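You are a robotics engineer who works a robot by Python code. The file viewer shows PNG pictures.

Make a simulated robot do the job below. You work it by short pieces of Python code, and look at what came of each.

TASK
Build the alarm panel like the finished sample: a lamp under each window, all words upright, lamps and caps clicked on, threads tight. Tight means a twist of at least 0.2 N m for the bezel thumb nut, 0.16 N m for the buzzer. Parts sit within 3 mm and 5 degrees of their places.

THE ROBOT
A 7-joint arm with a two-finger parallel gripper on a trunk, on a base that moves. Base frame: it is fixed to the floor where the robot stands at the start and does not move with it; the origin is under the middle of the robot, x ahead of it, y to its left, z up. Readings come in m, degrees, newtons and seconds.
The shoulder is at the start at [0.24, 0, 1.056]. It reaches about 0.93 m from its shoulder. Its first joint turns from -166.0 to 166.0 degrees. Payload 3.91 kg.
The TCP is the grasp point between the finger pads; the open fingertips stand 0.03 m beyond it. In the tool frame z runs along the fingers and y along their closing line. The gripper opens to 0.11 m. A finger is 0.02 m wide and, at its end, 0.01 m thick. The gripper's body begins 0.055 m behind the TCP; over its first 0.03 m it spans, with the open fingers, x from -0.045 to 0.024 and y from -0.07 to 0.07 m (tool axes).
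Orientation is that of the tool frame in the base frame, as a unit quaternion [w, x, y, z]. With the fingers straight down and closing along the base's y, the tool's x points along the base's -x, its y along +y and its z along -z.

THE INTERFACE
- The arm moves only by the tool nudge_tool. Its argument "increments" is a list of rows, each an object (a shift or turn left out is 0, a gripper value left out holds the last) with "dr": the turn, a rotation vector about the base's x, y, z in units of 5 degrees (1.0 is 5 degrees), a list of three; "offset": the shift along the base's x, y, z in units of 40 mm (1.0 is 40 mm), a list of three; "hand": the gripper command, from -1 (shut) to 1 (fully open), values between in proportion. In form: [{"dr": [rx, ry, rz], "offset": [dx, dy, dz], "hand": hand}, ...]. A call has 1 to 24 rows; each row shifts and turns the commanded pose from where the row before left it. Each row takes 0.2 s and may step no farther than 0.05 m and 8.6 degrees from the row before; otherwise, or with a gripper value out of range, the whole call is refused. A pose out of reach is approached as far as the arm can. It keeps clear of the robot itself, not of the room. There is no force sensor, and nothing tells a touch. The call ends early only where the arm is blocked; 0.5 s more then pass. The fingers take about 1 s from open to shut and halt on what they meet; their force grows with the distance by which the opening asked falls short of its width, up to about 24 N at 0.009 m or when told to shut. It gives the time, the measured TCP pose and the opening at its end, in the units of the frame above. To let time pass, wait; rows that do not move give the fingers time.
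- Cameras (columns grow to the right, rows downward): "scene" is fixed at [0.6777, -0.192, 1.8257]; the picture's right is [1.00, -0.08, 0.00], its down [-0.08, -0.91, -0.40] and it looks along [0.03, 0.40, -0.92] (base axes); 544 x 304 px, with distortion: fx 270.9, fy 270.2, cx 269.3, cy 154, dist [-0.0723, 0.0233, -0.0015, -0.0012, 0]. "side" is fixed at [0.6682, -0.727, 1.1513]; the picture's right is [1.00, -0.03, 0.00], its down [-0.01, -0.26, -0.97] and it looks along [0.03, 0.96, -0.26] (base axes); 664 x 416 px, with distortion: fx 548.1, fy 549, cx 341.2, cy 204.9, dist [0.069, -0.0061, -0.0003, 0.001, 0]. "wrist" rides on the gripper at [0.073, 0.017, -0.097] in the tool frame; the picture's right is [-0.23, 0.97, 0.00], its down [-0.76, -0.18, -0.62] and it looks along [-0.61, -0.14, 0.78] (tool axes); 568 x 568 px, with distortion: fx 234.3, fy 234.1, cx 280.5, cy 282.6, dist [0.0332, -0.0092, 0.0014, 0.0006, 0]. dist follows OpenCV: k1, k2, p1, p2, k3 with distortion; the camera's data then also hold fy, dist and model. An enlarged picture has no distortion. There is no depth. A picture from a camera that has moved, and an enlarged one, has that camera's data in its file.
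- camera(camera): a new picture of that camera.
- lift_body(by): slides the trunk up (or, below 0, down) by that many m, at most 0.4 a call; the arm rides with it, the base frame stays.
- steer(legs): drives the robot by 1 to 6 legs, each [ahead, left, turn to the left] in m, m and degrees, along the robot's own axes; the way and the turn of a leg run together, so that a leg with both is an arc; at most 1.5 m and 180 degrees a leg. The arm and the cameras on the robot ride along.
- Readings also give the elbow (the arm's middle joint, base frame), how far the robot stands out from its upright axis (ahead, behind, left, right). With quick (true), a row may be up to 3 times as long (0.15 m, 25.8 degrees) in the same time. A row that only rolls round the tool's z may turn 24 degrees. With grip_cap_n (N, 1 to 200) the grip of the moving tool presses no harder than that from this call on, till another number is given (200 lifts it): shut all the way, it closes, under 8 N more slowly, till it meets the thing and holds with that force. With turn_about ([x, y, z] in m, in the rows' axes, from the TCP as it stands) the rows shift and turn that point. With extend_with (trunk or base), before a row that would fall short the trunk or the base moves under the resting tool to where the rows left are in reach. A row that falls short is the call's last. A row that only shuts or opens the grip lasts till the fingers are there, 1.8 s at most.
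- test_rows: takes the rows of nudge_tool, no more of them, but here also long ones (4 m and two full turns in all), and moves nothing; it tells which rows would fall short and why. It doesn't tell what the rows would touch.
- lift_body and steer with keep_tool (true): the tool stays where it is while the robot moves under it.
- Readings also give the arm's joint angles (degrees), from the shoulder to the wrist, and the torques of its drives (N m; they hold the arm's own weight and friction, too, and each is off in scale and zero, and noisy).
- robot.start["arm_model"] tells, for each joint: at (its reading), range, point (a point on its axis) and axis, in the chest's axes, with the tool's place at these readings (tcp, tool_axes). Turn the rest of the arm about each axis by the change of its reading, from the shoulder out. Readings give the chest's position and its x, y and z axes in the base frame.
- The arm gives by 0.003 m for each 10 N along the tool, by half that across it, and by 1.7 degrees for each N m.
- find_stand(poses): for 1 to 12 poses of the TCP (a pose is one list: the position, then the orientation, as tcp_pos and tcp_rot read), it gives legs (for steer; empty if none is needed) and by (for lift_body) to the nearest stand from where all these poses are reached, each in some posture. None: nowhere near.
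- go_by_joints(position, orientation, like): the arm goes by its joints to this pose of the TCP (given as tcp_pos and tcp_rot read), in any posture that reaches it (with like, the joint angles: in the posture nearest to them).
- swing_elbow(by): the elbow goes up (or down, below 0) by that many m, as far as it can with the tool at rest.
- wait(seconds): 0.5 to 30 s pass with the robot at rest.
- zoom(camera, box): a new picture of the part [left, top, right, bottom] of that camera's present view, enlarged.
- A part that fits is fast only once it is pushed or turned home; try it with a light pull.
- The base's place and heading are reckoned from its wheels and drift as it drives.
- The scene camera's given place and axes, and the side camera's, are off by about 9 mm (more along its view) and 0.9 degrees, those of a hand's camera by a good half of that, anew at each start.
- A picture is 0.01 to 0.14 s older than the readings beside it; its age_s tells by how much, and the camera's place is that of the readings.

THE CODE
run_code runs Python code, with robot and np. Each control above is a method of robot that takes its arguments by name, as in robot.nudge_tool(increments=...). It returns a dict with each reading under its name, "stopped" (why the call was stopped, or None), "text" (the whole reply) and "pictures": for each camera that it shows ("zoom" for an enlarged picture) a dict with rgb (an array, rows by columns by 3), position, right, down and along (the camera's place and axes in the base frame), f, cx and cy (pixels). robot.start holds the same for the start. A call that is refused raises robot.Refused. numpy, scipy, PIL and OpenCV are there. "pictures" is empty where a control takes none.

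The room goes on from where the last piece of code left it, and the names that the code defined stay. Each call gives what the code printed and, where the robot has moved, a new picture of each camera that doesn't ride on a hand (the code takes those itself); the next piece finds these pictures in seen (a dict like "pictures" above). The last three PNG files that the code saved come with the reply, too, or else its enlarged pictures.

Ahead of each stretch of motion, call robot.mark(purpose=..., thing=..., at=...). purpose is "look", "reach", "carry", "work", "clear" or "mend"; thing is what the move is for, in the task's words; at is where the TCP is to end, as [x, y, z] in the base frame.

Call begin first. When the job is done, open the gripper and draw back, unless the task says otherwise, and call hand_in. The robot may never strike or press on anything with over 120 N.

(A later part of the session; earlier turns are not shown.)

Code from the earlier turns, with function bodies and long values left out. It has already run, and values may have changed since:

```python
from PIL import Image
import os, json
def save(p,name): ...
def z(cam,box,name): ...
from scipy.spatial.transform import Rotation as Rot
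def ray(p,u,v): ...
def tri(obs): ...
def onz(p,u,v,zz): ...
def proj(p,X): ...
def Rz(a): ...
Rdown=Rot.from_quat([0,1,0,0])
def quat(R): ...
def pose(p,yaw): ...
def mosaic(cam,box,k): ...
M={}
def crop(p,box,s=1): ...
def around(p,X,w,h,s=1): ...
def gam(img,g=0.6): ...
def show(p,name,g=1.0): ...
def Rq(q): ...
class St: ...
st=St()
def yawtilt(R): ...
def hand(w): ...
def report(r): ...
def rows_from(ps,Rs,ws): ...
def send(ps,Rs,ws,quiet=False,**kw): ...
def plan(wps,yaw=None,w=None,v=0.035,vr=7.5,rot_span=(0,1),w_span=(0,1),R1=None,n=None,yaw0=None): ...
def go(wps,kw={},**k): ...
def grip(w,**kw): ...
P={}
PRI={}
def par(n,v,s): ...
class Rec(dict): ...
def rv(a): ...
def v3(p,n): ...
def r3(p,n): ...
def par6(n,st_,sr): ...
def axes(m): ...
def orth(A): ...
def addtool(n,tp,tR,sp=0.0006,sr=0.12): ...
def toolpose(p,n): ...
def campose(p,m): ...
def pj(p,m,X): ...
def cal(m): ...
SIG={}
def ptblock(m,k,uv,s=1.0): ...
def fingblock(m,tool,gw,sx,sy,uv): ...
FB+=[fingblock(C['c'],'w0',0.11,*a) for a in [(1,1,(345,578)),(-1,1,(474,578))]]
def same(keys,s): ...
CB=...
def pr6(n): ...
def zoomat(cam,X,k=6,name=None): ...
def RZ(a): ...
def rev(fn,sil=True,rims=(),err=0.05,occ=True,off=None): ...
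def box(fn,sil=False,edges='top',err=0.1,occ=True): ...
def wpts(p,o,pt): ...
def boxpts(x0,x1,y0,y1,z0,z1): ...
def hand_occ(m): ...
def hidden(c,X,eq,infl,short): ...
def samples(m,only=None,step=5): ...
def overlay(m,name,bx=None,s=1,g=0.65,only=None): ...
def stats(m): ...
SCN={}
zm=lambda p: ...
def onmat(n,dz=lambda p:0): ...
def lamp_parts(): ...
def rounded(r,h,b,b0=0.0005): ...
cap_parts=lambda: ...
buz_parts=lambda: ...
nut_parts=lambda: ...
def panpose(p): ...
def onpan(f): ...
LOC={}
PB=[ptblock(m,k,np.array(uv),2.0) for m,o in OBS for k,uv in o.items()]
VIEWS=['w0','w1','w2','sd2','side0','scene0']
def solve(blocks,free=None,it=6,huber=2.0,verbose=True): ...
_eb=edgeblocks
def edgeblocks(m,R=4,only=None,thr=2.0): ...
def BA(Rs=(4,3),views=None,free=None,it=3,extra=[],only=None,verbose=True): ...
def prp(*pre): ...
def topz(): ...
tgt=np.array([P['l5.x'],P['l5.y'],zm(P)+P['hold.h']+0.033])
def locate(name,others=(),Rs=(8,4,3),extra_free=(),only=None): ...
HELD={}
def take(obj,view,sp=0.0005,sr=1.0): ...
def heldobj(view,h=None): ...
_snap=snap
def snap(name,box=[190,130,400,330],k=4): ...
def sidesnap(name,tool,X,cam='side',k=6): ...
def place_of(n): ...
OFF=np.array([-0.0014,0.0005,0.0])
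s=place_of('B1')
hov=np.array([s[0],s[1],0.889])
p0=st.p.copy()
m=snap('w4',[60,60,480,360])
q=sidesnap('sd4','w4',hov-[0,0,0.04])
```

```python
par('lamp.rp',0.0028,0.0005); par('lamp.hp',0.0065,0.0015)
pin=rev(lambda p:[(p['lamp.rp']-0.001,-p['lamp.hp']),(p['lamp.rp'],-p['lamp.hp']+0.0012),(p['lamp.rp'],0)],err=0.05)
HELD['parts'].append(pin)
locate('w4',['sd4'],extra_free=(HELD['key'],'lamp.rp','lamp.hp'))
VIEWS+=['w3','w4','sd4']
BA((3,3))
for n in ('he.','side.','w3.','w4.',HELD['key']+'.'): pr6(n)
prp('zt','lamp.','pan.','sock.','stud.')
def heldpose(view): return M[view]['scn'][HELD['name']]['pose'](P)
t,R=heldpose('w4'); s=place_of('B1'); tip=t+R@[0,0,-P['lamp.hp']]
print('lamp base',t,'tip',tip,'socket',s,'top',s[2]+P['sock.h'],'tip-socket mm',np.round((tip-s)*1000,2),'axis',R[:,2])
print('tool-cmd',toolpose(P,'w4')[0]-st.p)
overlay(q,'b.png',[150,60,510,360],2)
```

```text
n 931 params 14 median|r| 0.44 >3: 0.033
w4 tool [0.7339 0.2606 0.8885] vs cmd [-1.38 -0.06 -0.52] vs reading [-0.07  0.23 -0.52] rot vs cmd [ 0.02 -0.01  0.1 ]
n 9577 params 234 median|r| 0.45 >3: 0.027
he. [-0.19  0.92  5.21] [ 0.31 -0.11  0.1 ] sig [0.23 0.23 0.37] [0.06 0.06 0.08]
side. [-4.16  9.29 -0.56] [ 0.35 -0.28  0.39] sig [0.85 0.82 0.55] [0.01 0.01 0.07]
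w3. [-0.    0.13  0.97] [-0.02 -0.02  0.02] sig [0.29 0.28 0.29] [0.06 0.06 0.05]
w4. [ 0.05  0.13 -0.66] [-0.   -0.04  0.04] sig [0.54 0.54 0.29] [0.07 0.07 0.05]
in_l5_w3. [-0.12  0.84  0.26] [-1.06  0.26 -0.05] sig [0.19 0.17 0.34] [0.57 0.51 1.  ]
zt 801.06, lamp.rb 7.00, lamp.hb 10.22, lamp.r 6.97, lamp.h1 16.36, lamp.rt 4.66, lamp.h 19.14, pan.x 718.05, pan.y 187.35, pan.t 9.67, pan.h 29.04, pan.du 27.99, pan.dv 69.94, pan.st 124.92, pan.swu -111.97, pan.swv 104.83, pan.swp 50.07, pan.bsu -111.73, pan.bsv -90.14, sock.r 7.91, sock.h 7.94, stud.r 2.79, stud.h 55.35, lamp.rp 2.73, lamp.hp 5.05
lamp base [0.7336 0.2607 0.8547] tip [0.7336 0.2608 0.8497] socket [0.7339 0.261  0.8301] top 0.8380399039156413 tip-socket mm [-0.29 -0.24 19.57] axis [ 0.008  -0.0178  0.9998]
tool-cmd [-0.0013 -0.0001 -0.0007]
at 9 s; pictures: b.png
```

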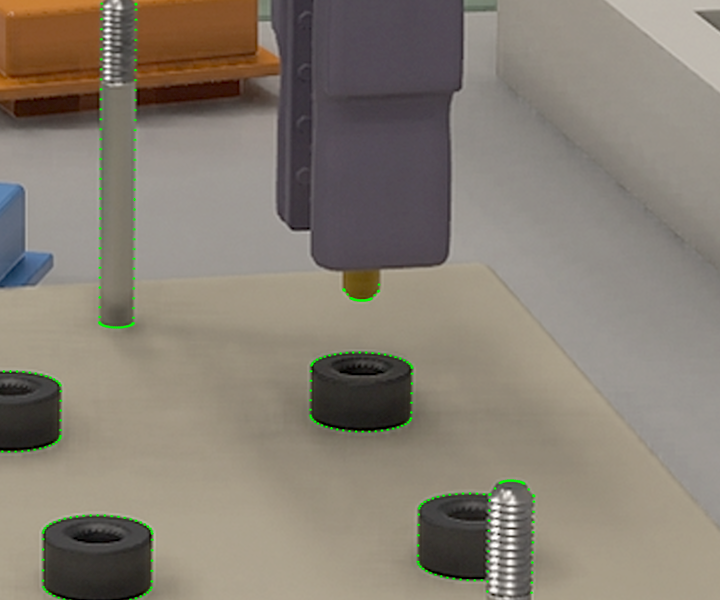

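```python
robot.mark(purpose='work',thing='lamp',at=[s[0],s[1],0.871])
p0=st.p.copy(); d=np.array([s[0]-tip[0],s[1]-tip[1],0]); seat=p0+d+[0,0,-0.0177]
r=go([p0+d+[0,0,-0.008],seat+[0,0,-0.0035]],v=0.006)
def check(name,target,box=[130,110,420,300],side=True,sp=0.0008,extra=()):
    m=snap(name,box)
    # fresh in-hand parameters for this view
    h=dict(HELD); k='in_'+name; par6(k+'.',sp,1.0)
    for c in 'xyzabc': P[k+'.'+c]=P[HELD['key']+'.'+c]; PRI[k+'.'+c]=(P[k+'.'+c],PRI[k+'.'+c][1])
    HELD['key']=k; m['scn'][HELD['name']]=heldobj(name)
    for c in 'xy': PRI[name+'.'+c]=(0,0.001)
    s=place_of(target); oth=[]
    if side: sidesnap('sd'+name,name,s+[0,0,0.012]); oth=['sd'+name]
    locate(name,oth,extra_free=(k+'.',)+tuple(extra))
    t,R=heldpose(name); print('  part-target mm',np.round((t-s)*1000,2),'axis',np.round(R[:,2],3),'in hand',np.round((HELD['t']+v3(P,k+'.'))*1000,2))
    return t-s
def pair(name,fn='a.png',ov=True,bx=(150,60,510,360),sz=420,c=(0,0,0.03)):
    m=M[name]; t,R=toolpose(P,name); u,v=pj(P,m,t+R@np.array(c))[0]
    overlay(m,'t1.png',[u-sz/2,v-sz/2,u+sz/2,v+sz/2],600/sz,only=None if ov else (lambda n:False)); ims=[Image.open('t1.png').copy()]; os.remove('t1.png')
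    if 'sd'+name in M:
        overlay(M['sd'+name],'t2.png',bx,600/(bx[3]-bx[1]),only=None if ov else (lambda n:False)); ims.append(Image.open('t2.png').copy()); os.remove('t2.png')
    o=Image.new('RGB',(sum(i.width for i in ims),600)); x=0
    for i in ims: o.paste(i,(x,0)); x+=i.width
    o.save(fn)
check('w5','B1'); pair('w5')
```

```text
t=10.7 tcp [0.7346 0.2619 0.8708] err(mm) [-1.  1.  3.] yaw 9.52 rerr [0.11 0.01 0.02] w 0.0128 stop None
    q [-72.4, 86.3, 84.9, 89.8, 93.9, 95.2, 153.4] tq [2.39, 16.77, -8.14, 1.75, -0.38, -0.79, -0.12] chest [0.1383, -0.0003, 1.0635]
n 763 params 12 median|r| 0.36 >3: 0.021
w5 tool [0.7344 0.261  0.8697] vs cmd [-1.17  0.1   1.9 ] vs reading [-0.18 -0.88 -1.1 ] rot vs cmd [0.19 0.08 0.13]
  part-target mm [0.43 0.33 5.31] axis [ 0.015 -0.023  1.   ] in hand [ 0.02  0.21 34.29]
at 11 s; pictures: scene, side, a.png
```

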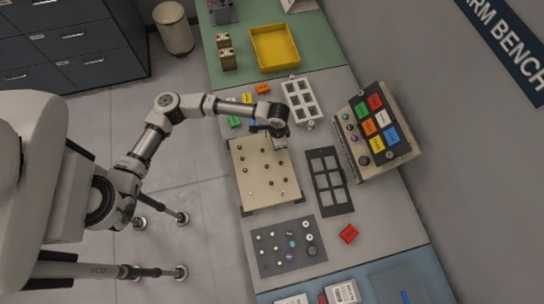

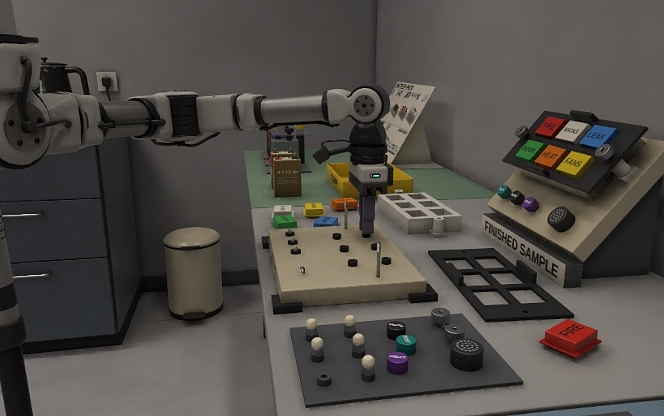

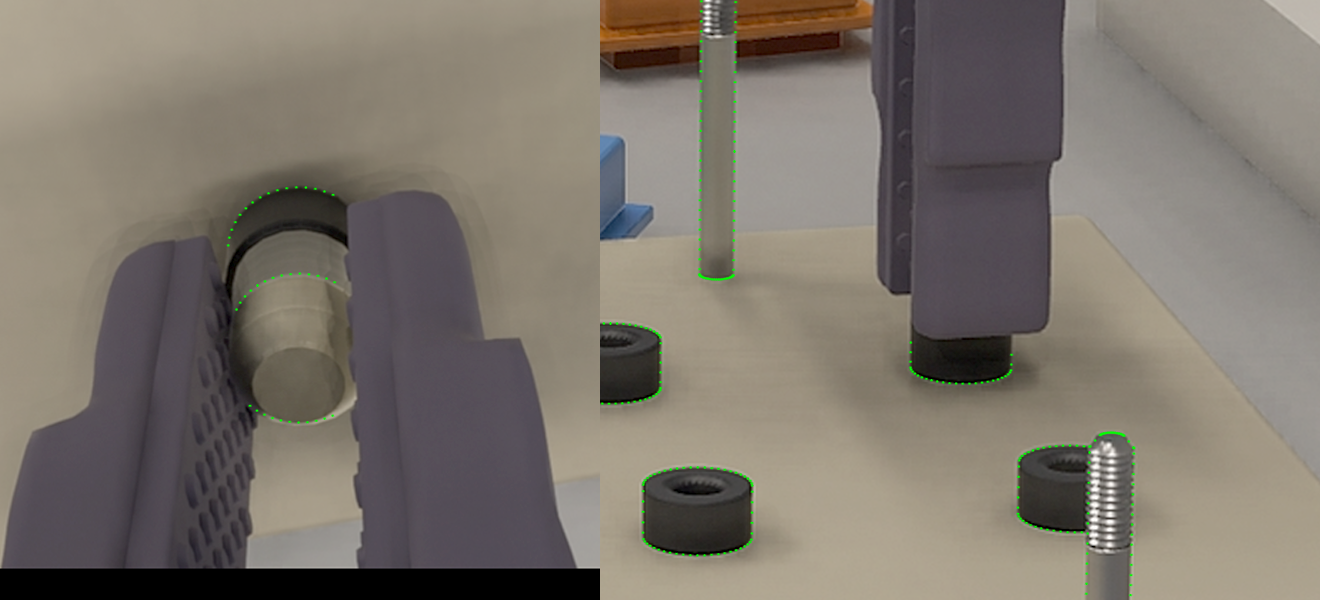

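```python
r=go([st.p+[0,0,0.0040]],n=3)
check('w6','B1'); pair('w6',ov=False)
```

```text
t=11.4 tcp [0.7346 0.2619 0.8708] err(mm) [-1.  1. -1.] yaw 9.52 rerr [0.11 0.01 0.02] w 0.0128 stop None
    q [-72.5, 86.4, 84.9, 90.0, 93.8, 95.2, 153.4] tq [1.03, 20.24, -11.44, 2.23, -0.69, -0.06, -0.14] chest [0.1407, 0.0002, 1.0648]
n 764 params 12 median|r| 0.37 >3: 0.021
w6 tool [0.7344 0.261  0.8697] vs cmd [-1.15  0.11 -2.1 ] vs reading [-0.16 -0.87 -1.1 ] rot vs cmd [0.16 0.1  0.11]
  part-target mm [0.72 0.25 4.82] axis [ 0.016 -0.024  1.   ] in hand [-0.25  0.09 34.78]
at 11 s; pictures: scene, side, a.png
```

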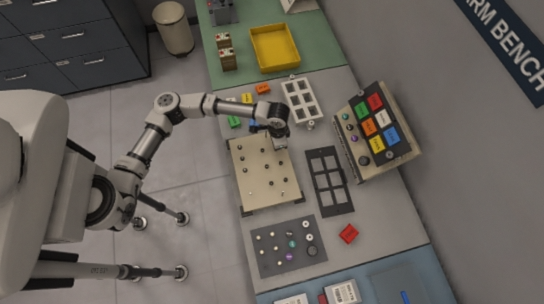

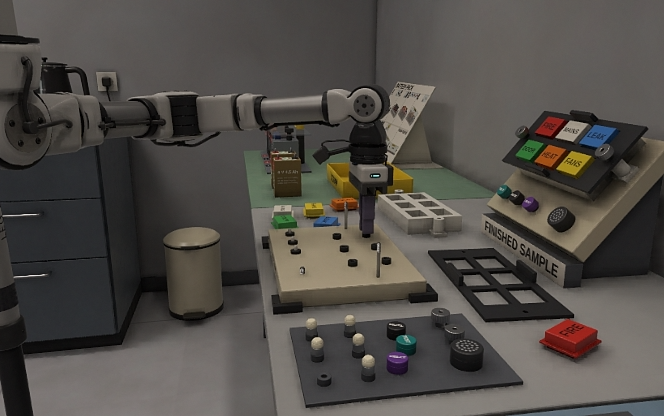

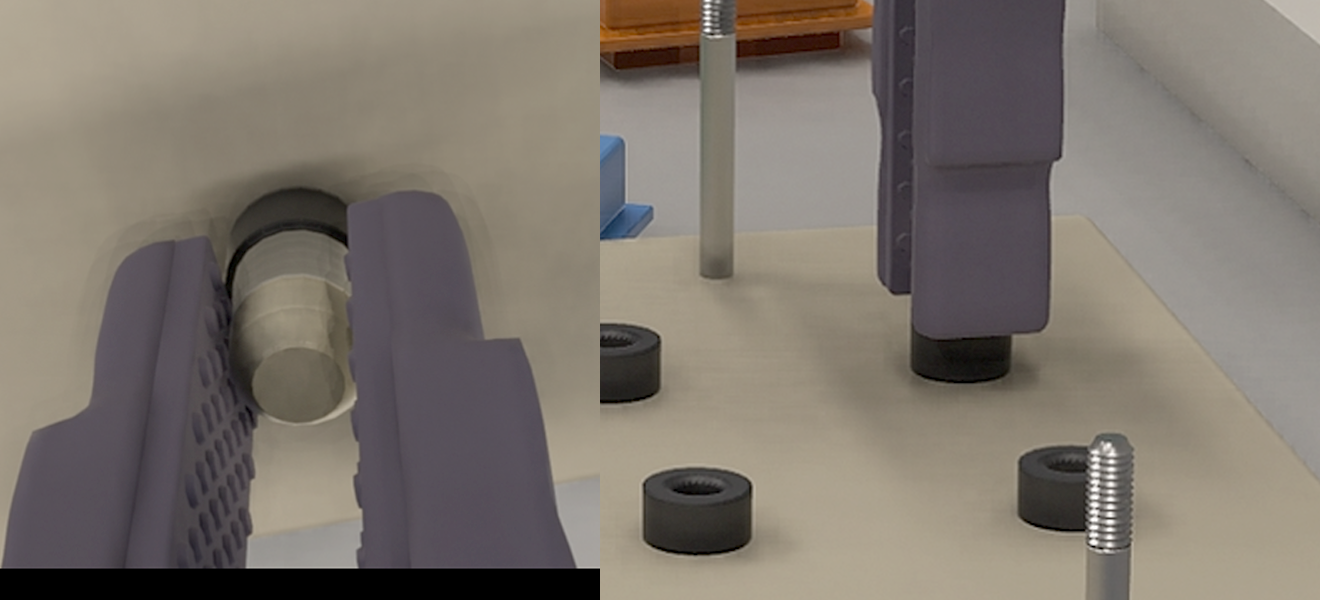

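```python
def leave(target,dz,yaw=0.0):
    """the held part now belongs to the panel"""
    n=HELD['name']; f=LOC[target]
    par(n+'.sz',dz,0.001)
    def pose(p,n=n,f=f):
        t,R=panpose(p); return t+R@(np.array(f(p),float)+[0,0,p[n+'.sz']]),R
    SCN[n]=dict(pose=pose,parts=HELD['parts']); HELD.clear()
def arc(p0,p1,zmax,up=0.03,down=0.03):
    """waypoints: straight up, over in an arc, straight down"""
    p0=np.array(p0);p1=np.array(p1); d=p1-p0; d[2]=0; L=np.linalg.norm(d); e=d/L
    a=min(0.05,0.25*L)
    W=[p0+[0,0,up*0.6],p0+[0,0,up]+e*0.001]
    W+=[np.r_[(p0+e*a)[:2],max(p0[2]+up,zmax-0.25*(zmax-p0[2]-up))],np.r_[(p0+d/2)[:2],zmax],np.r_[(p1-e*a)[:2],max(p1[2]+down,zmax-0.25*(zmax-p1[2]-down))]]
    W+=[p1+[0,0,down]-e*0.001,p1+[0,0,down*0.6],p1]
    return W
OFFM=np.array([-0.0014,0.0005,0.0001]); OFFP=np.array([-0.0013,0.0,-0.0006])
cnt=[6]
def nv(): cnt[0]+=1; return 'w%d'%cnt[0]
def reach_lamp(l,wopen=0.034):
    tgt=place_of(l)+[0,0,0.0335]
    robot.mark(purpose='clear',thing='lamp',at=list(st.p+[0,0,0.03]))
    grip(wopen,quiet=True)
    robot.mark(purpose='reach',thing='lamp',at=list(tgt))
    go(arc(st.p,tgt-OFFM,0.937,up=0.024,down=0.028),v=0.042)
    n=nv(); snap(n,[130,110,440,340]); t,R=locate(n); print('  off target mm',np.round((t-tgt)*1000,2)); return n,t-tgt
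leave('B1',0.00605)
n,e=reach_lamp('l6'); pair(n)
q=sidesnap('tmp',n,place_of('B1')+[0,0,0.012]); overlay(q,'b.png',[150,60,510,360],2)
```

```text
t=16.0 tcp [ 0.7072 -0.1708  0.8451] err(mm) [-1.9 -0.9 -0. ] yaw 9.52 rerr [0.11 0.01 0.02] w 0.034 stop None
    q [-31.9, 90.1, 92.2, 104.0, 90.4, 88.1, 98.4] tq [0.21, 17.65, -9.89, 1.39, -0.07, -0.09, -0.11] chest [0.1405, -0.0, 1.0645]
n 703 params 6 median|r| 0.56 >3: 0.006
w7 tool [ 0.7082 -0.1706  0.8448] vs cmd [-0.89 -0.72 -0.37] vs reading [ 0.97  0.19 -0.34] rot vs cmd [0.06 0.08 0.04]
  off target mm [ 0.51 -1.22 -0.47]
at 16 s; pictures: scene, side, a.png, b.png
```

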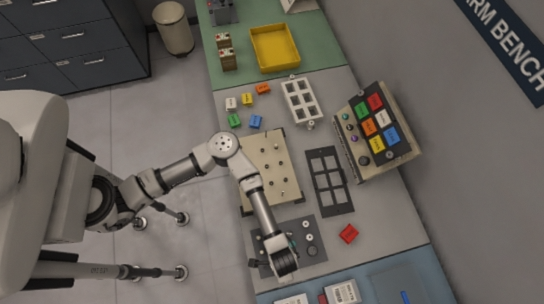

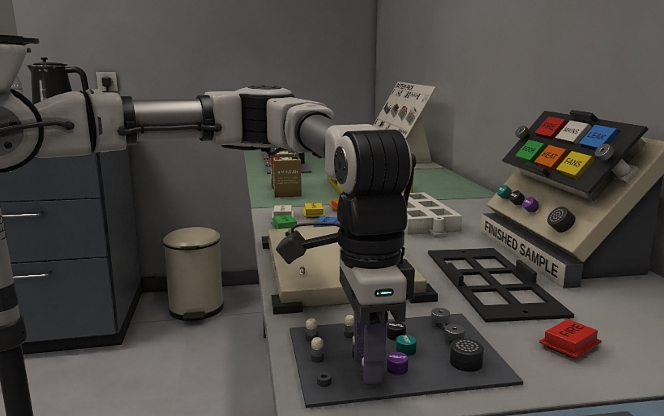

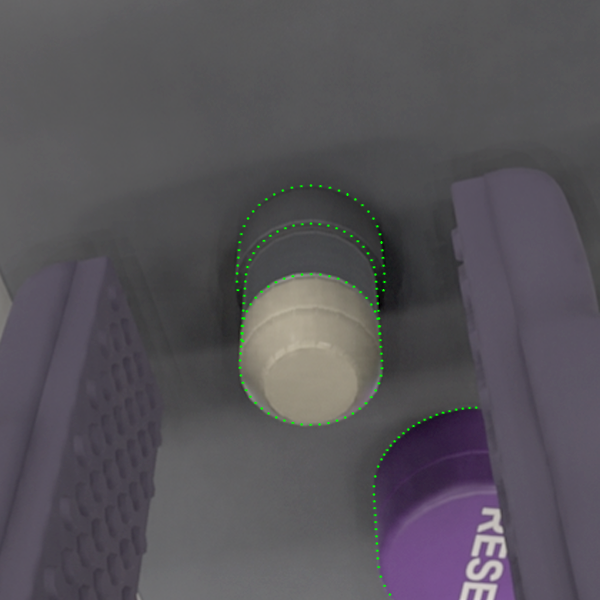

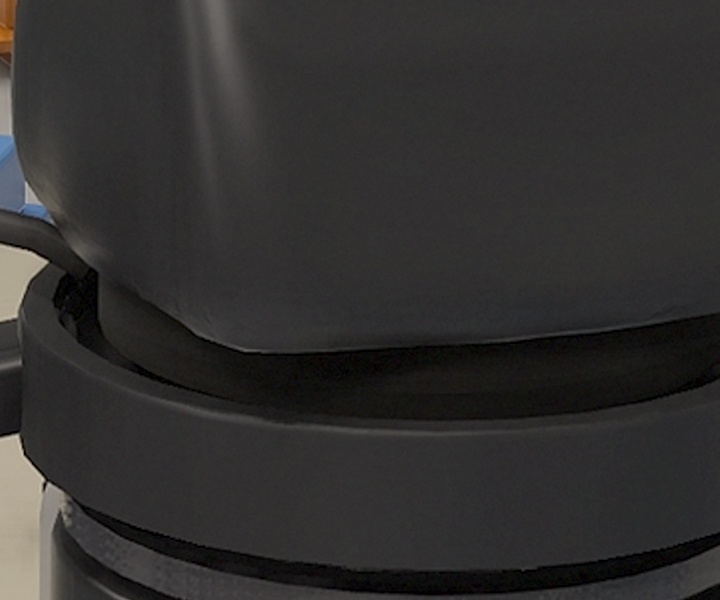

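```python
def close_on(obj,e,gain=0.8,box=[130,110,440,340],**kw):
    d=-gain*np.array([e[0],e[1],0]) if np.hypot(e[0],e[1])>0.0005 else np.zeros(3)
    send([st.p+d,st.p+d],[st.R,st.R],[0.0,0.0],quiet=True,**kw); r=grip(0.0,quiet=True); print('grip',r['grip_width'])
    n=nv(); snap(n,box); locate(n,only=lambda k:k!=obj); take(obj,n)
    HELD['t'][1]=0.0001; PRI[HELD['key']+'.z']=(0,0.0002); return n
def carry_lamp(target,zmax=0.94):
    s=place_of(target); hov=s+[0,0,0.008+0.006+0.005+HELD['t'][2]]
    if pin not in HELD['parts']: HELD['parts'].append(pin)
    robot.mark(purpose='carry',thing='lamp',at=list(s+[0,0,0.00605+HELD['t'][2]]))
    go(arc(st.p,hov-OFFP,zmax,up=0.034,down=0.016),v=0.042)
    n=nv(); e=check(n,target,sp=0.0004); return n,e
def press(target,e,seatz,over=0.0033,pull=0.0014,thing='lamp',v=0.006):
    s=place_of(target); p0=st.p.copy(); d=np.array([-e[0],-e[1],0]); seat=p0+d+[0,0,seatz-e[2]]
    robot.mark(purpose='work',thing=thing,at=list(seat+OFFP))
    r1=go([p0+d+[0,0,-0.004],seat+[0,0,-over]],v=v)
    n1=nv(); snap(n1,[130,110,420,300]); [PRI.__setitem__(n1+'.'+c,(0,0.001)) for c in 'xy']; t1,_=locate(n1,only=lambda k:k!=HELD['name'])
    print('  base above panel when pressed mm',round((t1[2]-HELD['t'][2]-s[2])*1000,2))
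    return n1,t1,seat
def pulltest(t1,pull=0.0014):
    z=t1[2]-OFFP[2]+pull
    r2=go([[st.p[0],st.p[1],z]],n=3)
    n2=nv(); snap(n2,[130,110,420,300]); [PRI.__setitem__(n2+'.'+c,(0,0.001)) for c in 'xy']; t2,_=locate(n2,only=lambda k:k!=HELD['name'])
    print('  rose under the pull mm',round((t2[2]-t1[2])*1000,2)); return n2,t2[2]-t1[2]
close_on('l6',e)
n,e=carry_lamp('A1'); pair(n)
```

```text
grip 0.0128
n 576 params 6 median|r| 0.87 >3: 0.024
w8 tool [ 0.7081 -0.1698  0.845 ] vs cmd [-0.52 -0.86 -0.17] vs reading [ 0.83 -0.18  0.67] rot vs cmd [ 0.1   0.26 -0.01]
in hand [ 0.27  0.37 33.24]
t=20.3 tcp [0.6806 0.2521 0.8823] err(mm) [ 0.6  0.5 -0.6] yaw 9.52 rerr [0.11 0.01 0.02] w 0.0128 stop None
    q [-80.6, 89.9, 85.0, 102.0, 89.2, 95.1, 149.0] tq [0.54, 17.43, -10.11, 1.12, 0.04, -0.14, -0.11] chest [0.1396, 0.0, 1.0539]
n 1025 params 12 median|r| 0.52 >3: 0.043
w9 tool [0.6797 0.2514 0.8822] vs cmd [-0.32 -0.24 -0.74] vs reading [-0.91 -0.75 -0.11] rot vs cmd [0.18 0.02 0.1 ]
  part-target mm [ 0.47  0.16 18.81] axis [ 0.012 -0.023  1.   ] in hand [ 0.44  0.38 33.29]
at 20 s; pictures: scene, side, a.png
```

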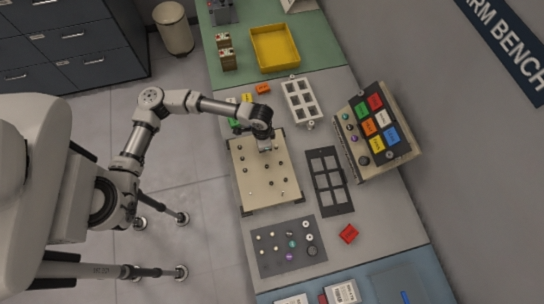

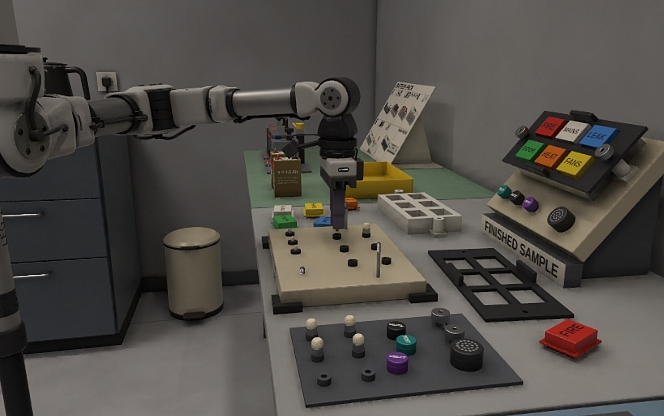

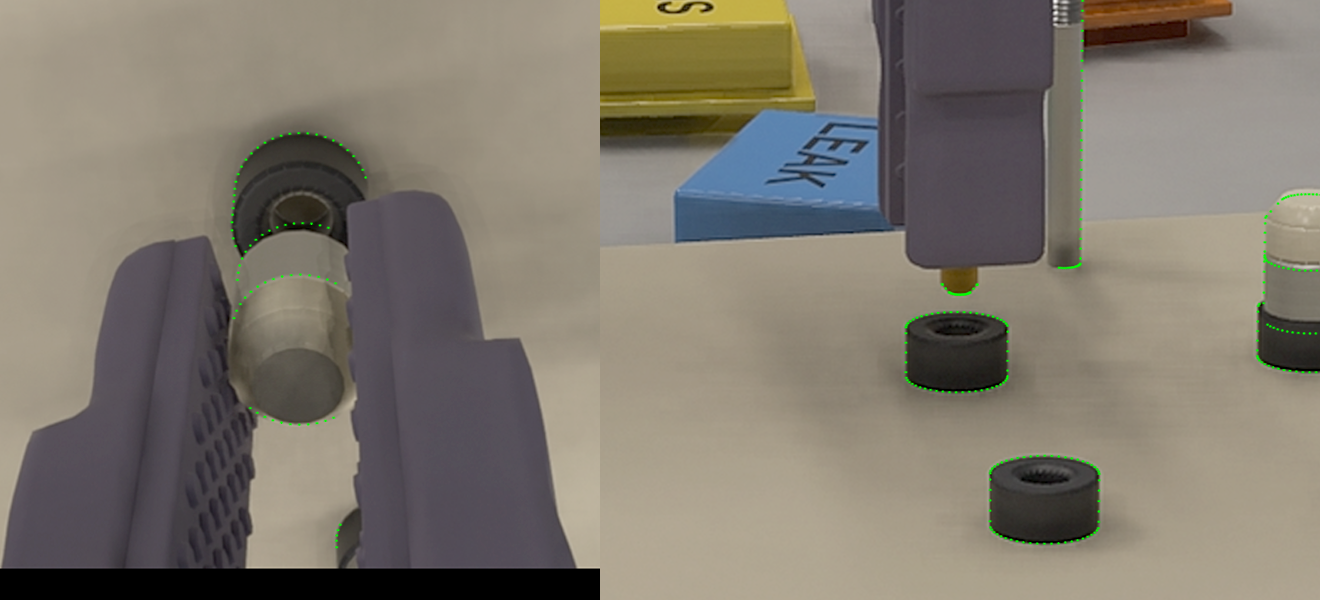

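```python
d=0.0012
par('hold.h',P['hold.h']+d,0.0002)
for k in ('hb','h1','h'): par('lamp.'+k,P['lamp.'+k]-d,0.0002)
par('lamp.hp',P['lamp.hp']+d,0.0003); par('l5.sz',0.008,0.001); HELD['t'][2]-=d; e[2]+=d
n1,t1,seat=press('A1',e,0.008)
n2,dz=pulltest(t1); pair(n2,ov=False)
```

```text
t=21.4 tcp [0.6791 0.2517 0.8698] err(mm) [-0.4  0.3  2.2] yaw 9.64 rerr [ 0.24 -0.1   0.14] w 0.0128 stop None
    q [-80.8, 89.0, 86.2, 102.4, 90.4, 94.1, 148.9] tq [1.41, 14.69, -7.59, 1.87, -0.67, -0.01, -0.03] chest [0.1395, 0.0002, 1.0539]
n 148 params 6 median|r| 0.24 >3: 0.007
w10 tool [0.6793 0.2515 0.8694] vs cmd [-0.26  0.1   1.74] vs reading [ 0.18 -0.17 -0.43] rot vs cmd [ 0.3  -0.11  0.17]
  base above panel when pressed mm 7.23
t=22.1 tcp [0.6792 0.2518 0.8698] err(mm) [-0.3  0.4 -1.6] yaw 9.64 rerr [0.23 0.02 0.14] w 0.0128 stop None
    q [-80.7, 89.0, 86.2, 102.3, 90.3, 94.2, 148.9] tq [1.15, 17.02, -9.77, 2.23, -0.69, 0.01, -0.04] chest [0.1396, 0.0001, 1.0537]
n 148 params 6 median|r| 0.22 >3: 0.000
w11 tool [0.6793 0.2515 0.8694] vs cmd [-0.2   0.1  -1.98] vs reading [ 0.14 -0.27 -0.42] rot vs cmd [0.29 0.   0.16]
  rose under the pull mm 0.02
at 22 s; pictures: scene, side, a.png
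```

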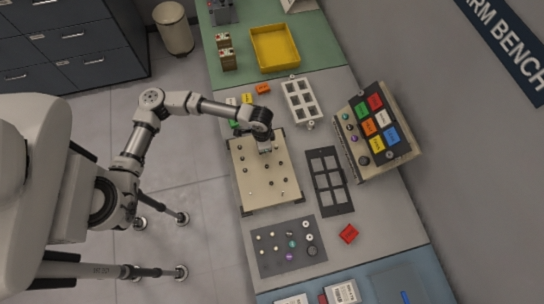

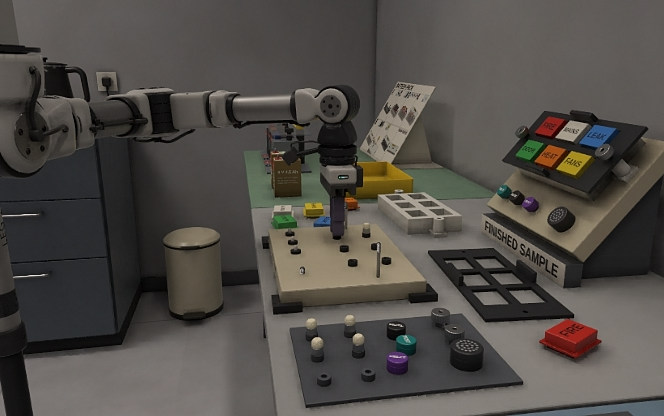

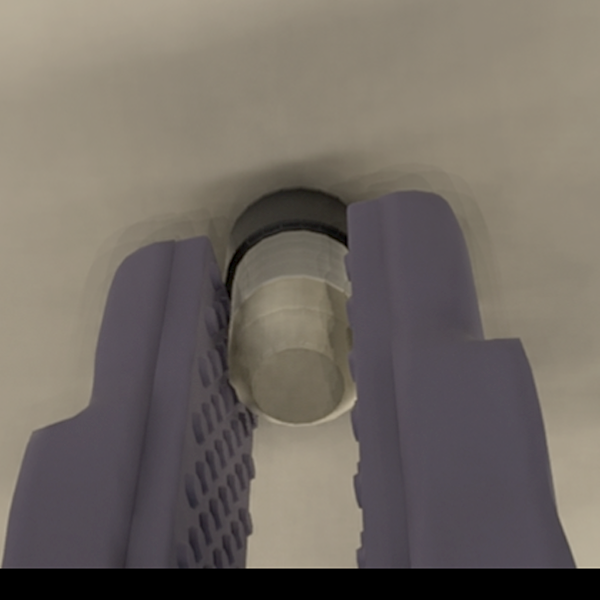

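```python
n2,dz=pulltest(t1,0.0027)
if dz<0.0004:
    robot.mark(purpose='clear',thing='lamp',at=list(st.p+[0,0,0.03]))
    leave('A1',0.008); r=grip(0.034)
    n=nv(); snap(n,[130,110,420,300]); t,_=locate(n); print('spring back',(t-t1)*1000); pair(n)
```

```text
t=22.8 tcp [0.6791 0.2518 0.8698] err(mm) [-0.4  0.4 -2.9] yaw 9.64 rerr [ 0.12 -0.1   0.14] w 0.0128 stop None
    q [-80.9, 89.1, 86.1, 102.4, 90.3, 94.0, 148.9] tq [0.32, 18.15, -11.59, 2.49, -0.99, 0.66, -0.13] chest [0.14, 0.0002, 1.0537]
n 147 params 6 median|r| 0.24 >3: 0.000
w12 tool [0.6793 0.2516 0.8694] vs cmd [-0.26  0.14 -3.31] vs reading [ 0.18 -0.23 -0.44] rot vs cmd [ 0.24 -0.12  0.14]
  rose under the pull mm -0.01
t=23.7 tcp [0.6786 0.2506 0.873 ] err(mm) [-0.9 -0.8  0.3] yaw 9.64 rerr [ 0.12 -0.1   0.14] w 0.0342 stop None
    q [-80.8, 89.2, 85.9, 102.5, 90.0, 94.3, 148.8] tq [0.56, 16.98, -10.0, 0.85, -0.05, -0.06, -0.09] chest [0.1394, -0.0001, 1.0539]
n 269 params 6 median|r| 0.31 >3: 0.030
w13 tool [0.6788 0.2503 0.8727] vs cmd [-0.7  -1.14 -0.01] vs reading [ 0.23 -0.3  -0.34] rot vs cmd [0.25 0.1  0.14]
spring back [-0.4436 -1.235   3.2933]
at 24 s; pictures: scene, side, a.png
```

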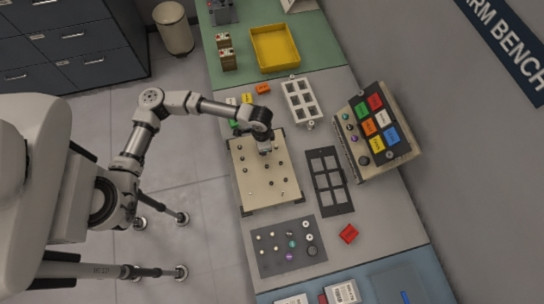

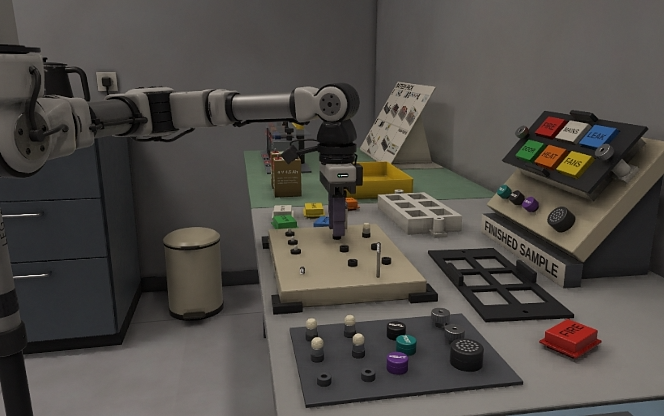

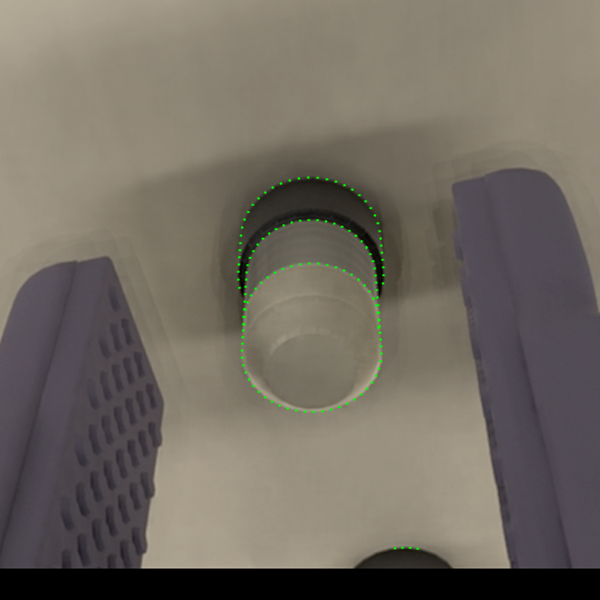

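```python
def reach_lamp(l,wopen=0.034):
    tgt=place_of(l)+[0,0,0.0325]
    if st.w<0.02:
        robot.mark(purpose='clear',thing='lamp',at=list(st.p+[0,0,0.03])); grip(wopen,quiet=True)
    robot.mark(purpose='reach',thing='lamp',at=list(tgt))
    go(arc(st.p,tgt-OFFM,0.937,up=0.024,down=0.028),v=0.042)
    n=nv(); snap(n,[130,110,440,340]); t,R=locate(n); print('  off target mm',np.round((t-tgt)*1000,2)); return n,t-tgt
def carry_lamp(target,zmax=0.94):
    s=place_of(target); hov=s+[0,0,0.008+0.0063+0.005+HELD['t'][2]]
    if pin not in HELD['parts']: HELD['parts'].append(pin)
    robot.mark(purpose='carry',thing='lamp',at=list(s+[0,0,0.008+HELD['t'][2]]))
    go(arc(st.p,hov-OFFP,zmax,up=0.034,down=0.016),v=0.042)
    n=nv(); e=check(n,target,box=[90,90,420,320],sp=0.0004); return n,e
OFFM=np.array([-0.001,-0.0005,-0.0002]); OFFP=np.array([-0.0006,-0.0001,-0.0005])
n,e=reach_lamp('l3'); assert np.linalg.norm(e)<0.003
close_on('l3',e)
n,e=carry_lamp('B2'); pair(n)
```

```text
t=27.1 tcp [ 0.6505 -0.1287  0.8469] err(mm) [-0.5 -0.7  1.3] yaw 9.52 rerr [-0.01  0.11  0.02] w 0.0342 stop None
    q [-41.9, 91.8, 91.7, 118.5, 89.2, 87.6, 93.9] tq [0.02, 14.73, -9.27, 0.76, 0.02, -0.22, -0.12] chest [0.1403, 0.0, 1.0553]
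n 557 params 6 median|r| 0.45 >3: 0.002
w14 tool [ 0.6496 -0.1276  0.8471] vs cmd [-1.39  0.38  1.48] vs reading [-0.91  1.13  0.21] rot vs cmd [-0.15  0.05  0.09]
  off target mm [-0.39  0.88  1.68]
grip 0.0131
n 443 params 6 median|r| 0.43 >3: 0.011
w15 tool [ 0.6495 -0.1276  0.8472] vs cmd [-1.78  1.05  1.52] vs reading [-0.99  1.08  0.25] rot vs cmd [-0.18  0.09  0.09]
in hand [-0.4  -0.81 34.22]
t=31.5 tcp [0.7453 0.1932 0.8843] err(mm) [-0.9  1.   0.2] yaw 9.52 rerr [-0.01  0.11  0.02] w 0.0131 stop None
    q [-68.0, 91.4, 86.1, 94.1, 88.2, 93.8, 144.2] tq [-0.16, 17.82, -9.52, 0.74, 0.09, -0.16, -0.12] chest [0.1407, 0.0008, 1.0539]
n 1213 params 12 median|r| 0.42 >3: 0.012
w16 tool [0.7449 0.1931 0.8843] vs cmd [-1.3   0.93  0.16] vs reading [-0.36 -0.11 -0.03] rot vs cmd [-0.    0.08  0.11]
  part-target mm [-0.28  1.01 19.86] axis [0.01 0.   1.  ] in hand [-0.46 -0.1  34.31]
at 31 s; pictures: scene, side, a.png
```

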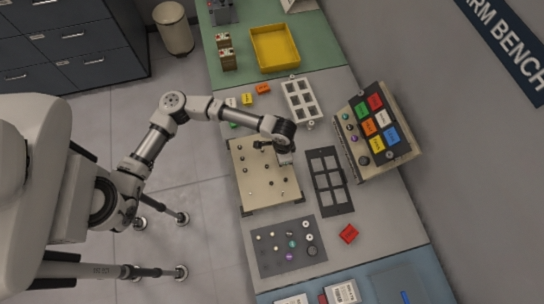

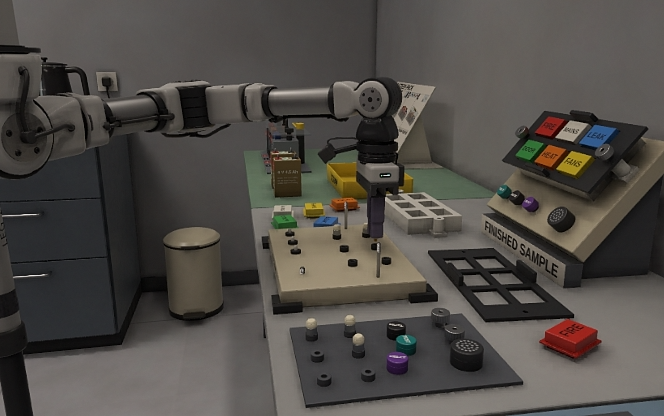

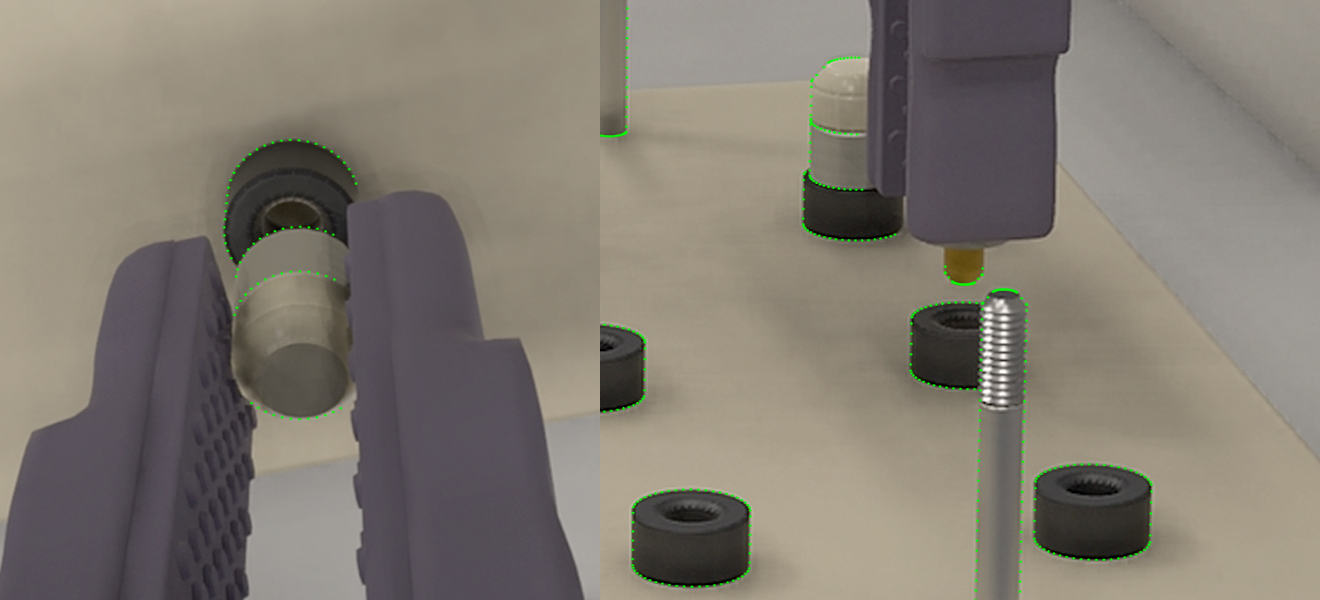

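```python
def finish_lamp(target,e):
    n1,t1,seat=press(target,e,0.008,over=0.004)
    h=t1[2]-HELD['t'][2]-place_of(target)[2]; assert h<0.0088, h
    n2,dz=pulltest(t1,0.0022); assert dz<0.0004
    leave(target,0.008); return n2
n2=finish_lamp('B2',e); pair(n2,'b.png',ov=False)
n,e=reach_lamp('l4'); assert np.linalg.norm(e)<0.003
close_on('l4',e)
n,e=carry_lamp('A2'); pair(n)
```

```text
t=32.4 tcp [0.7462 0.1919 0.8719] err(mm) [-0.3  0.8  3.6] yaw 9.52 rerr [0.11 0.01 0.02] w 0.0131 stop None
    q [-68.0, 90.5, 87.2, 94.4, 89.4, 92.8, 144.0] tq [0.94, 15.02, -6.69, 1.41, -0.1, -0.1, -0.12] chest [0.1403, 0.0007, 1.0541]
n 406 params 6 median|r| 0.50 >3: 0.030
w17 tool [0.7453 0.192  0.8717] vs cmd [-1.22  0.89  3.44] vs reading [-0.9   0.14 -0.2 ] rot vs cmd [0.14 0.01 0.14]
  base above panel when pressed mm 7.38
t=33.5 tcp [0.7453 0.1914 0.8755] err(mm) [-1.2  0.3  1.1] yaw 9.52 rerr [0.   0.   0.02] w 0.013 stop None
    q [-67.9, 90.8, 86.9, 94.4, 89.0, 93.0, 143.9] tq [0.83, 18.35, -9.95, 0.57, -0.19, -0.11, -0.07] chest [0.1405, 0.0008, 1.054]
n 422 params 6 median|r| 0.44 >3: 0.014
w18 tool [0.7452 0.1913 0.8751] vs cmd [-1.35  0.16  0.72] vs reading [-0.13 -0.09 -0.38] rot vs cmd [0.11 0.   0.17]
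  rose under the pull mm 3.42
Traceback (most recent call last):
  File "code26", line 7, in <module>
    n2=finish_lamp('B2',e); pair(n2,'b.png',ov=False)
  File "code26", line 5, in finish_lamp
    n2,dz=pulltest(t1,0.0022); assert dz<0.0004
                                      ^^^^^^^^^
AssertionError
at 34 s; pictures: scene, side, 285_zoom.png, 286_zoom.png, 287_zoom.png
```

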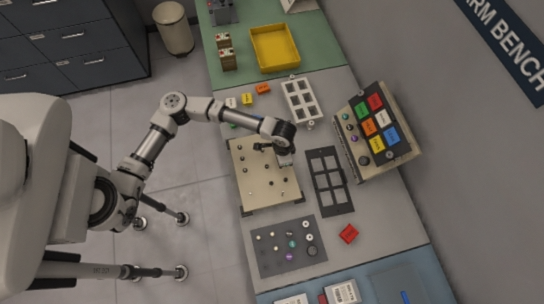

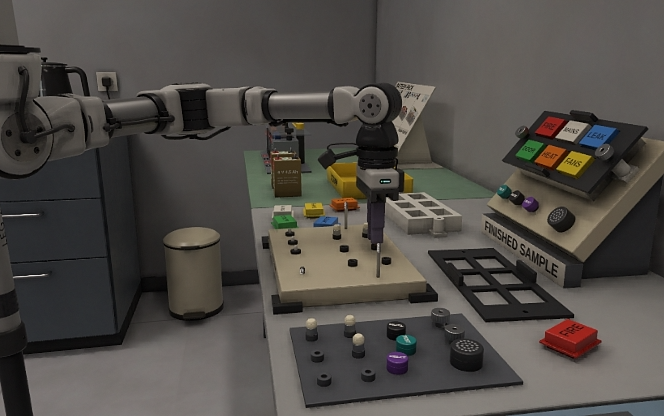

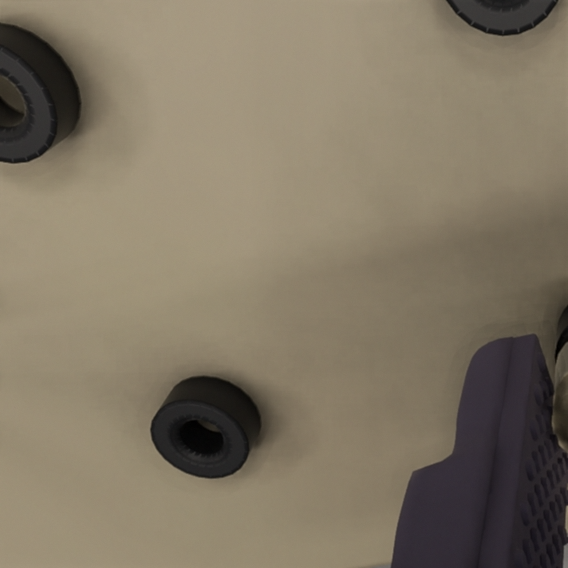

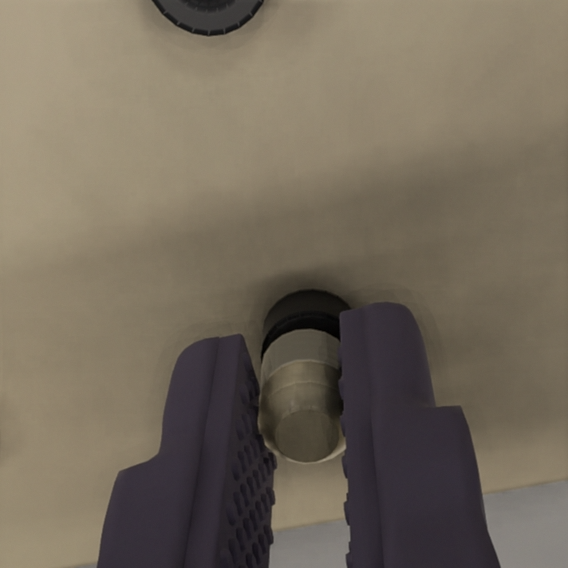

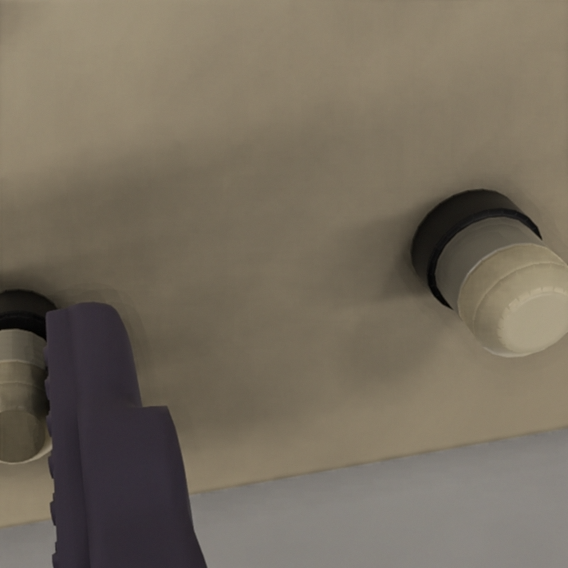

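```python
def repress(target,seatz,clear,over=0.0055,thing='lamp',pull=0.0018,box=[90,90,420,320]):
    s=place_of(target); zseat=s[2]+seatz+HELD['t'][2]
    robot.mark(purpose='mend',thing=thing,at=[s[0],s[1],zseat])
    go([[st.p[0],st.p[1],zseat+clear]],v=0.008)
    n=nv(); e=check(n,target,box=box,sp=0.0004)
    n1,t1,seat=press(target,e,seatz,over=over,thing=thing)
    n2,dz=pulltest(t1,pull); return n2,dz
n2,dz=repress('B2',0.008,0.011); pair(n2,ov=False)
```

```text
t=34.3 tcp [0.7451 0.1919 0.8831] err(mm) [-1.4  0.8 -0.2] yaw 9.52 rerr [-0.01  0.11  0.02] w 0.013 stop None
    q [-67.9, 91.4, 86.3, 94.2, 88.2, 93.6, 144.0] tq [0.76, 18.08, -9.76, 0.64, -0.01, 0.0, -0.12] chest [0.1407, 0.0008, 1.0539]
n 1213 params 12 median|r| 0.44 >3: 0.012
w19 tool [0.7454 0.1913 0.883 ] vs cmd [-1.16  0.12 -0.3 ] vs reading [ 0.26 -0.63 -0.08] rot vs cmd [0.   0.05 0.13]
  part-target mm [ 0.1  -0.72 18.75] axis [ 0.015 -0.013  1.   ] in hand [-0.41 -0.01 34.18]
t=35.3 tcp [0.7456 0.1928 0.871 ] err(mm) [-0.8  0.9  3.9] yaw 9.52 rerr [0.11 0.01 0.02] w 0.013 stop None
    q [-67.9, 90.6, 87.3, 94.4, 89.3, 92.7, 143.9] tq [0.74, 14.72, -5.77, 1.13, -0.05, -0.26, -0.08] chest [0.14, 0.0008, 1.054]
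n 416 params 6 median|r| 0.50 >3: 0.017
w20 tool [0.7453 0.1919 0.8716] vs cmd [-1.12  0.04  4.56] vs reading [-0.3  -0.89  0.63] rot vs cmd [ 0.21 -0.01  0.17]
  base above panel when pressed mm 7.32
t=36.2 tcp [0.7456 0.1929 0.871 ] err(mm) [-0.8  1.  -2.9] yaw 9.40 rerr [ 0.   0.  -0.1] w 0.013 stop None
    q [-68.1, 89.6, 86.6, 94.6, 90.2, 93.3, 144.0] tq [-0.96, 19.23, -10.87, 1.93, -0.32, 0.54, -0.14] chest [0.1414, 0.0004, 1.0573]
n 416 params 6 median|r| 0.49 >3: 0.017
w21 tool [0.7453 0.192  0.8716] vs cmd [-1.12  0.09 -2.3 ] vs reading [-0.3  -0.94  0.64] rot vs cmd [0.1  0.02 0.11]
  rose under the pull mm 0.0
at 36 s; pictures: scene, side, a.png
```

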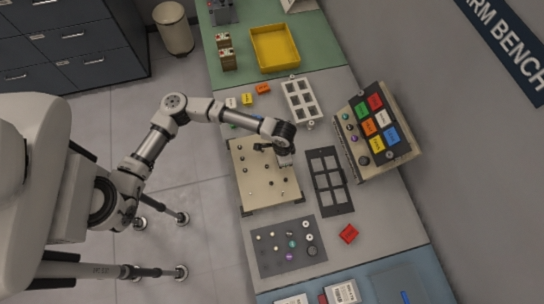

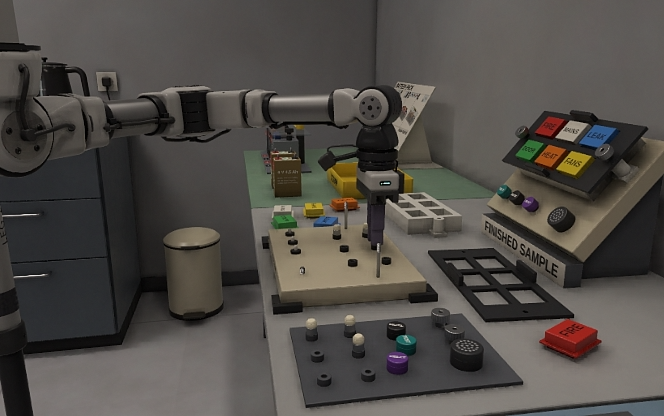

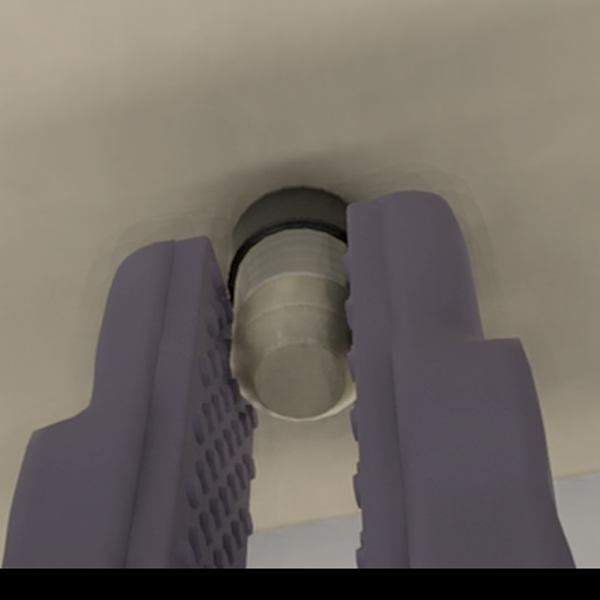

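```python
leave('B2',0.008)
def finish_lamp(target,e):
    n1,t1,seat=press(target,e,0.008,over=0.005)
    h=t1[2]-HELD['t'][2]-place_of(target)[2]
    if h>0.0088: pair(n1,'b.png',ov=False); print('NOT SEATED'); return False
    n2,dz=pulltest(t1,0.0018); pair(n2,'b.png',ov=False)
    if dz>0.0004: print('FREED'); return False
    leave(target,0.008); return True
OFFM=np.array([-0.001,0.0,0.0003]); OFFP=np.array([-0.001,0.0001,-0.0003])
n,e=reach_lamp('l4'); assert np.linalg.norm(e)<0.003
close_on('l4',e,gain=1.0)
n,e=carry_lamp('A2'); pair(n)
```

```text
t=39.9 tcp [ 0.6966 -0.1206  0.8459] err(mm) [-3.7 -0.5  0.8] yaw 9.52 rerr [0.   0.   0.02] w 0.0336 stop None
    q [-40.0, 90.5, 91.1, 109.5, 90.0, 88.8, 100.9] tq [0.14, 15.96, -9.4, 1.51, 0.07, -0.21, -0.11] chest [0.1409, 0.0003, 1.0573]
n 760 params 6 median|r| 0.75 >3: 0.028
w22 tool [ 0.6977 -0.1204  0.8463] vs cmd [-2.61 -0.37  1.14] vs reading [1.08 0.16 0.37] rot vs cmd [-0.1   0.01 -0.01]
  off target mm [-1.61 -0.37  0.84]
grip 0.0134
n 489 params 6 median|r| 0.80 >3: 0.059
w23 tool [ 0.7003 -0.1198  0.8465] vs cmd [-1.57 -0.1   1.38] vs reading [ 0.23 -1.1   0.32] rot vs cmd [-0.15  0.14 -0.13]
in hand [ 0.98 -0.02 33.59]
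t=44.1 tcp [0.6878 0.1826 0.8847] err(mm) [-3.7  0.   1.4] yaw 9.40 rerr [ 0.11  0.01 -0.1 ] w 0.0134 stop None
    q [-75.2, 89.9, 85.3, 106.8, 88.8, 94.5, 138.9] tq [-0.34, 16.42, -9.74, 1.11, 0.03, -0.25, -0.12] chest [0.14, 0.0001, 1.0577]
n 1233 params 12 median|r| 0.65 >3: 0.080
w24 tool [0.6894 0.1815 0.8843] vs cmd [-2.03 -1.05  1.05] vs reading [ 1.63 -1.1  -0.37] rot vs cmd [0.22 0.15 0.27]
  part-target mm [-1.01 -1.18 19.9 ] axis [ 0.004 -0.007  1.   ] in hand [-0.07 -0.17 34.33]
at 44 s; pictures: scene, side, a.png
```

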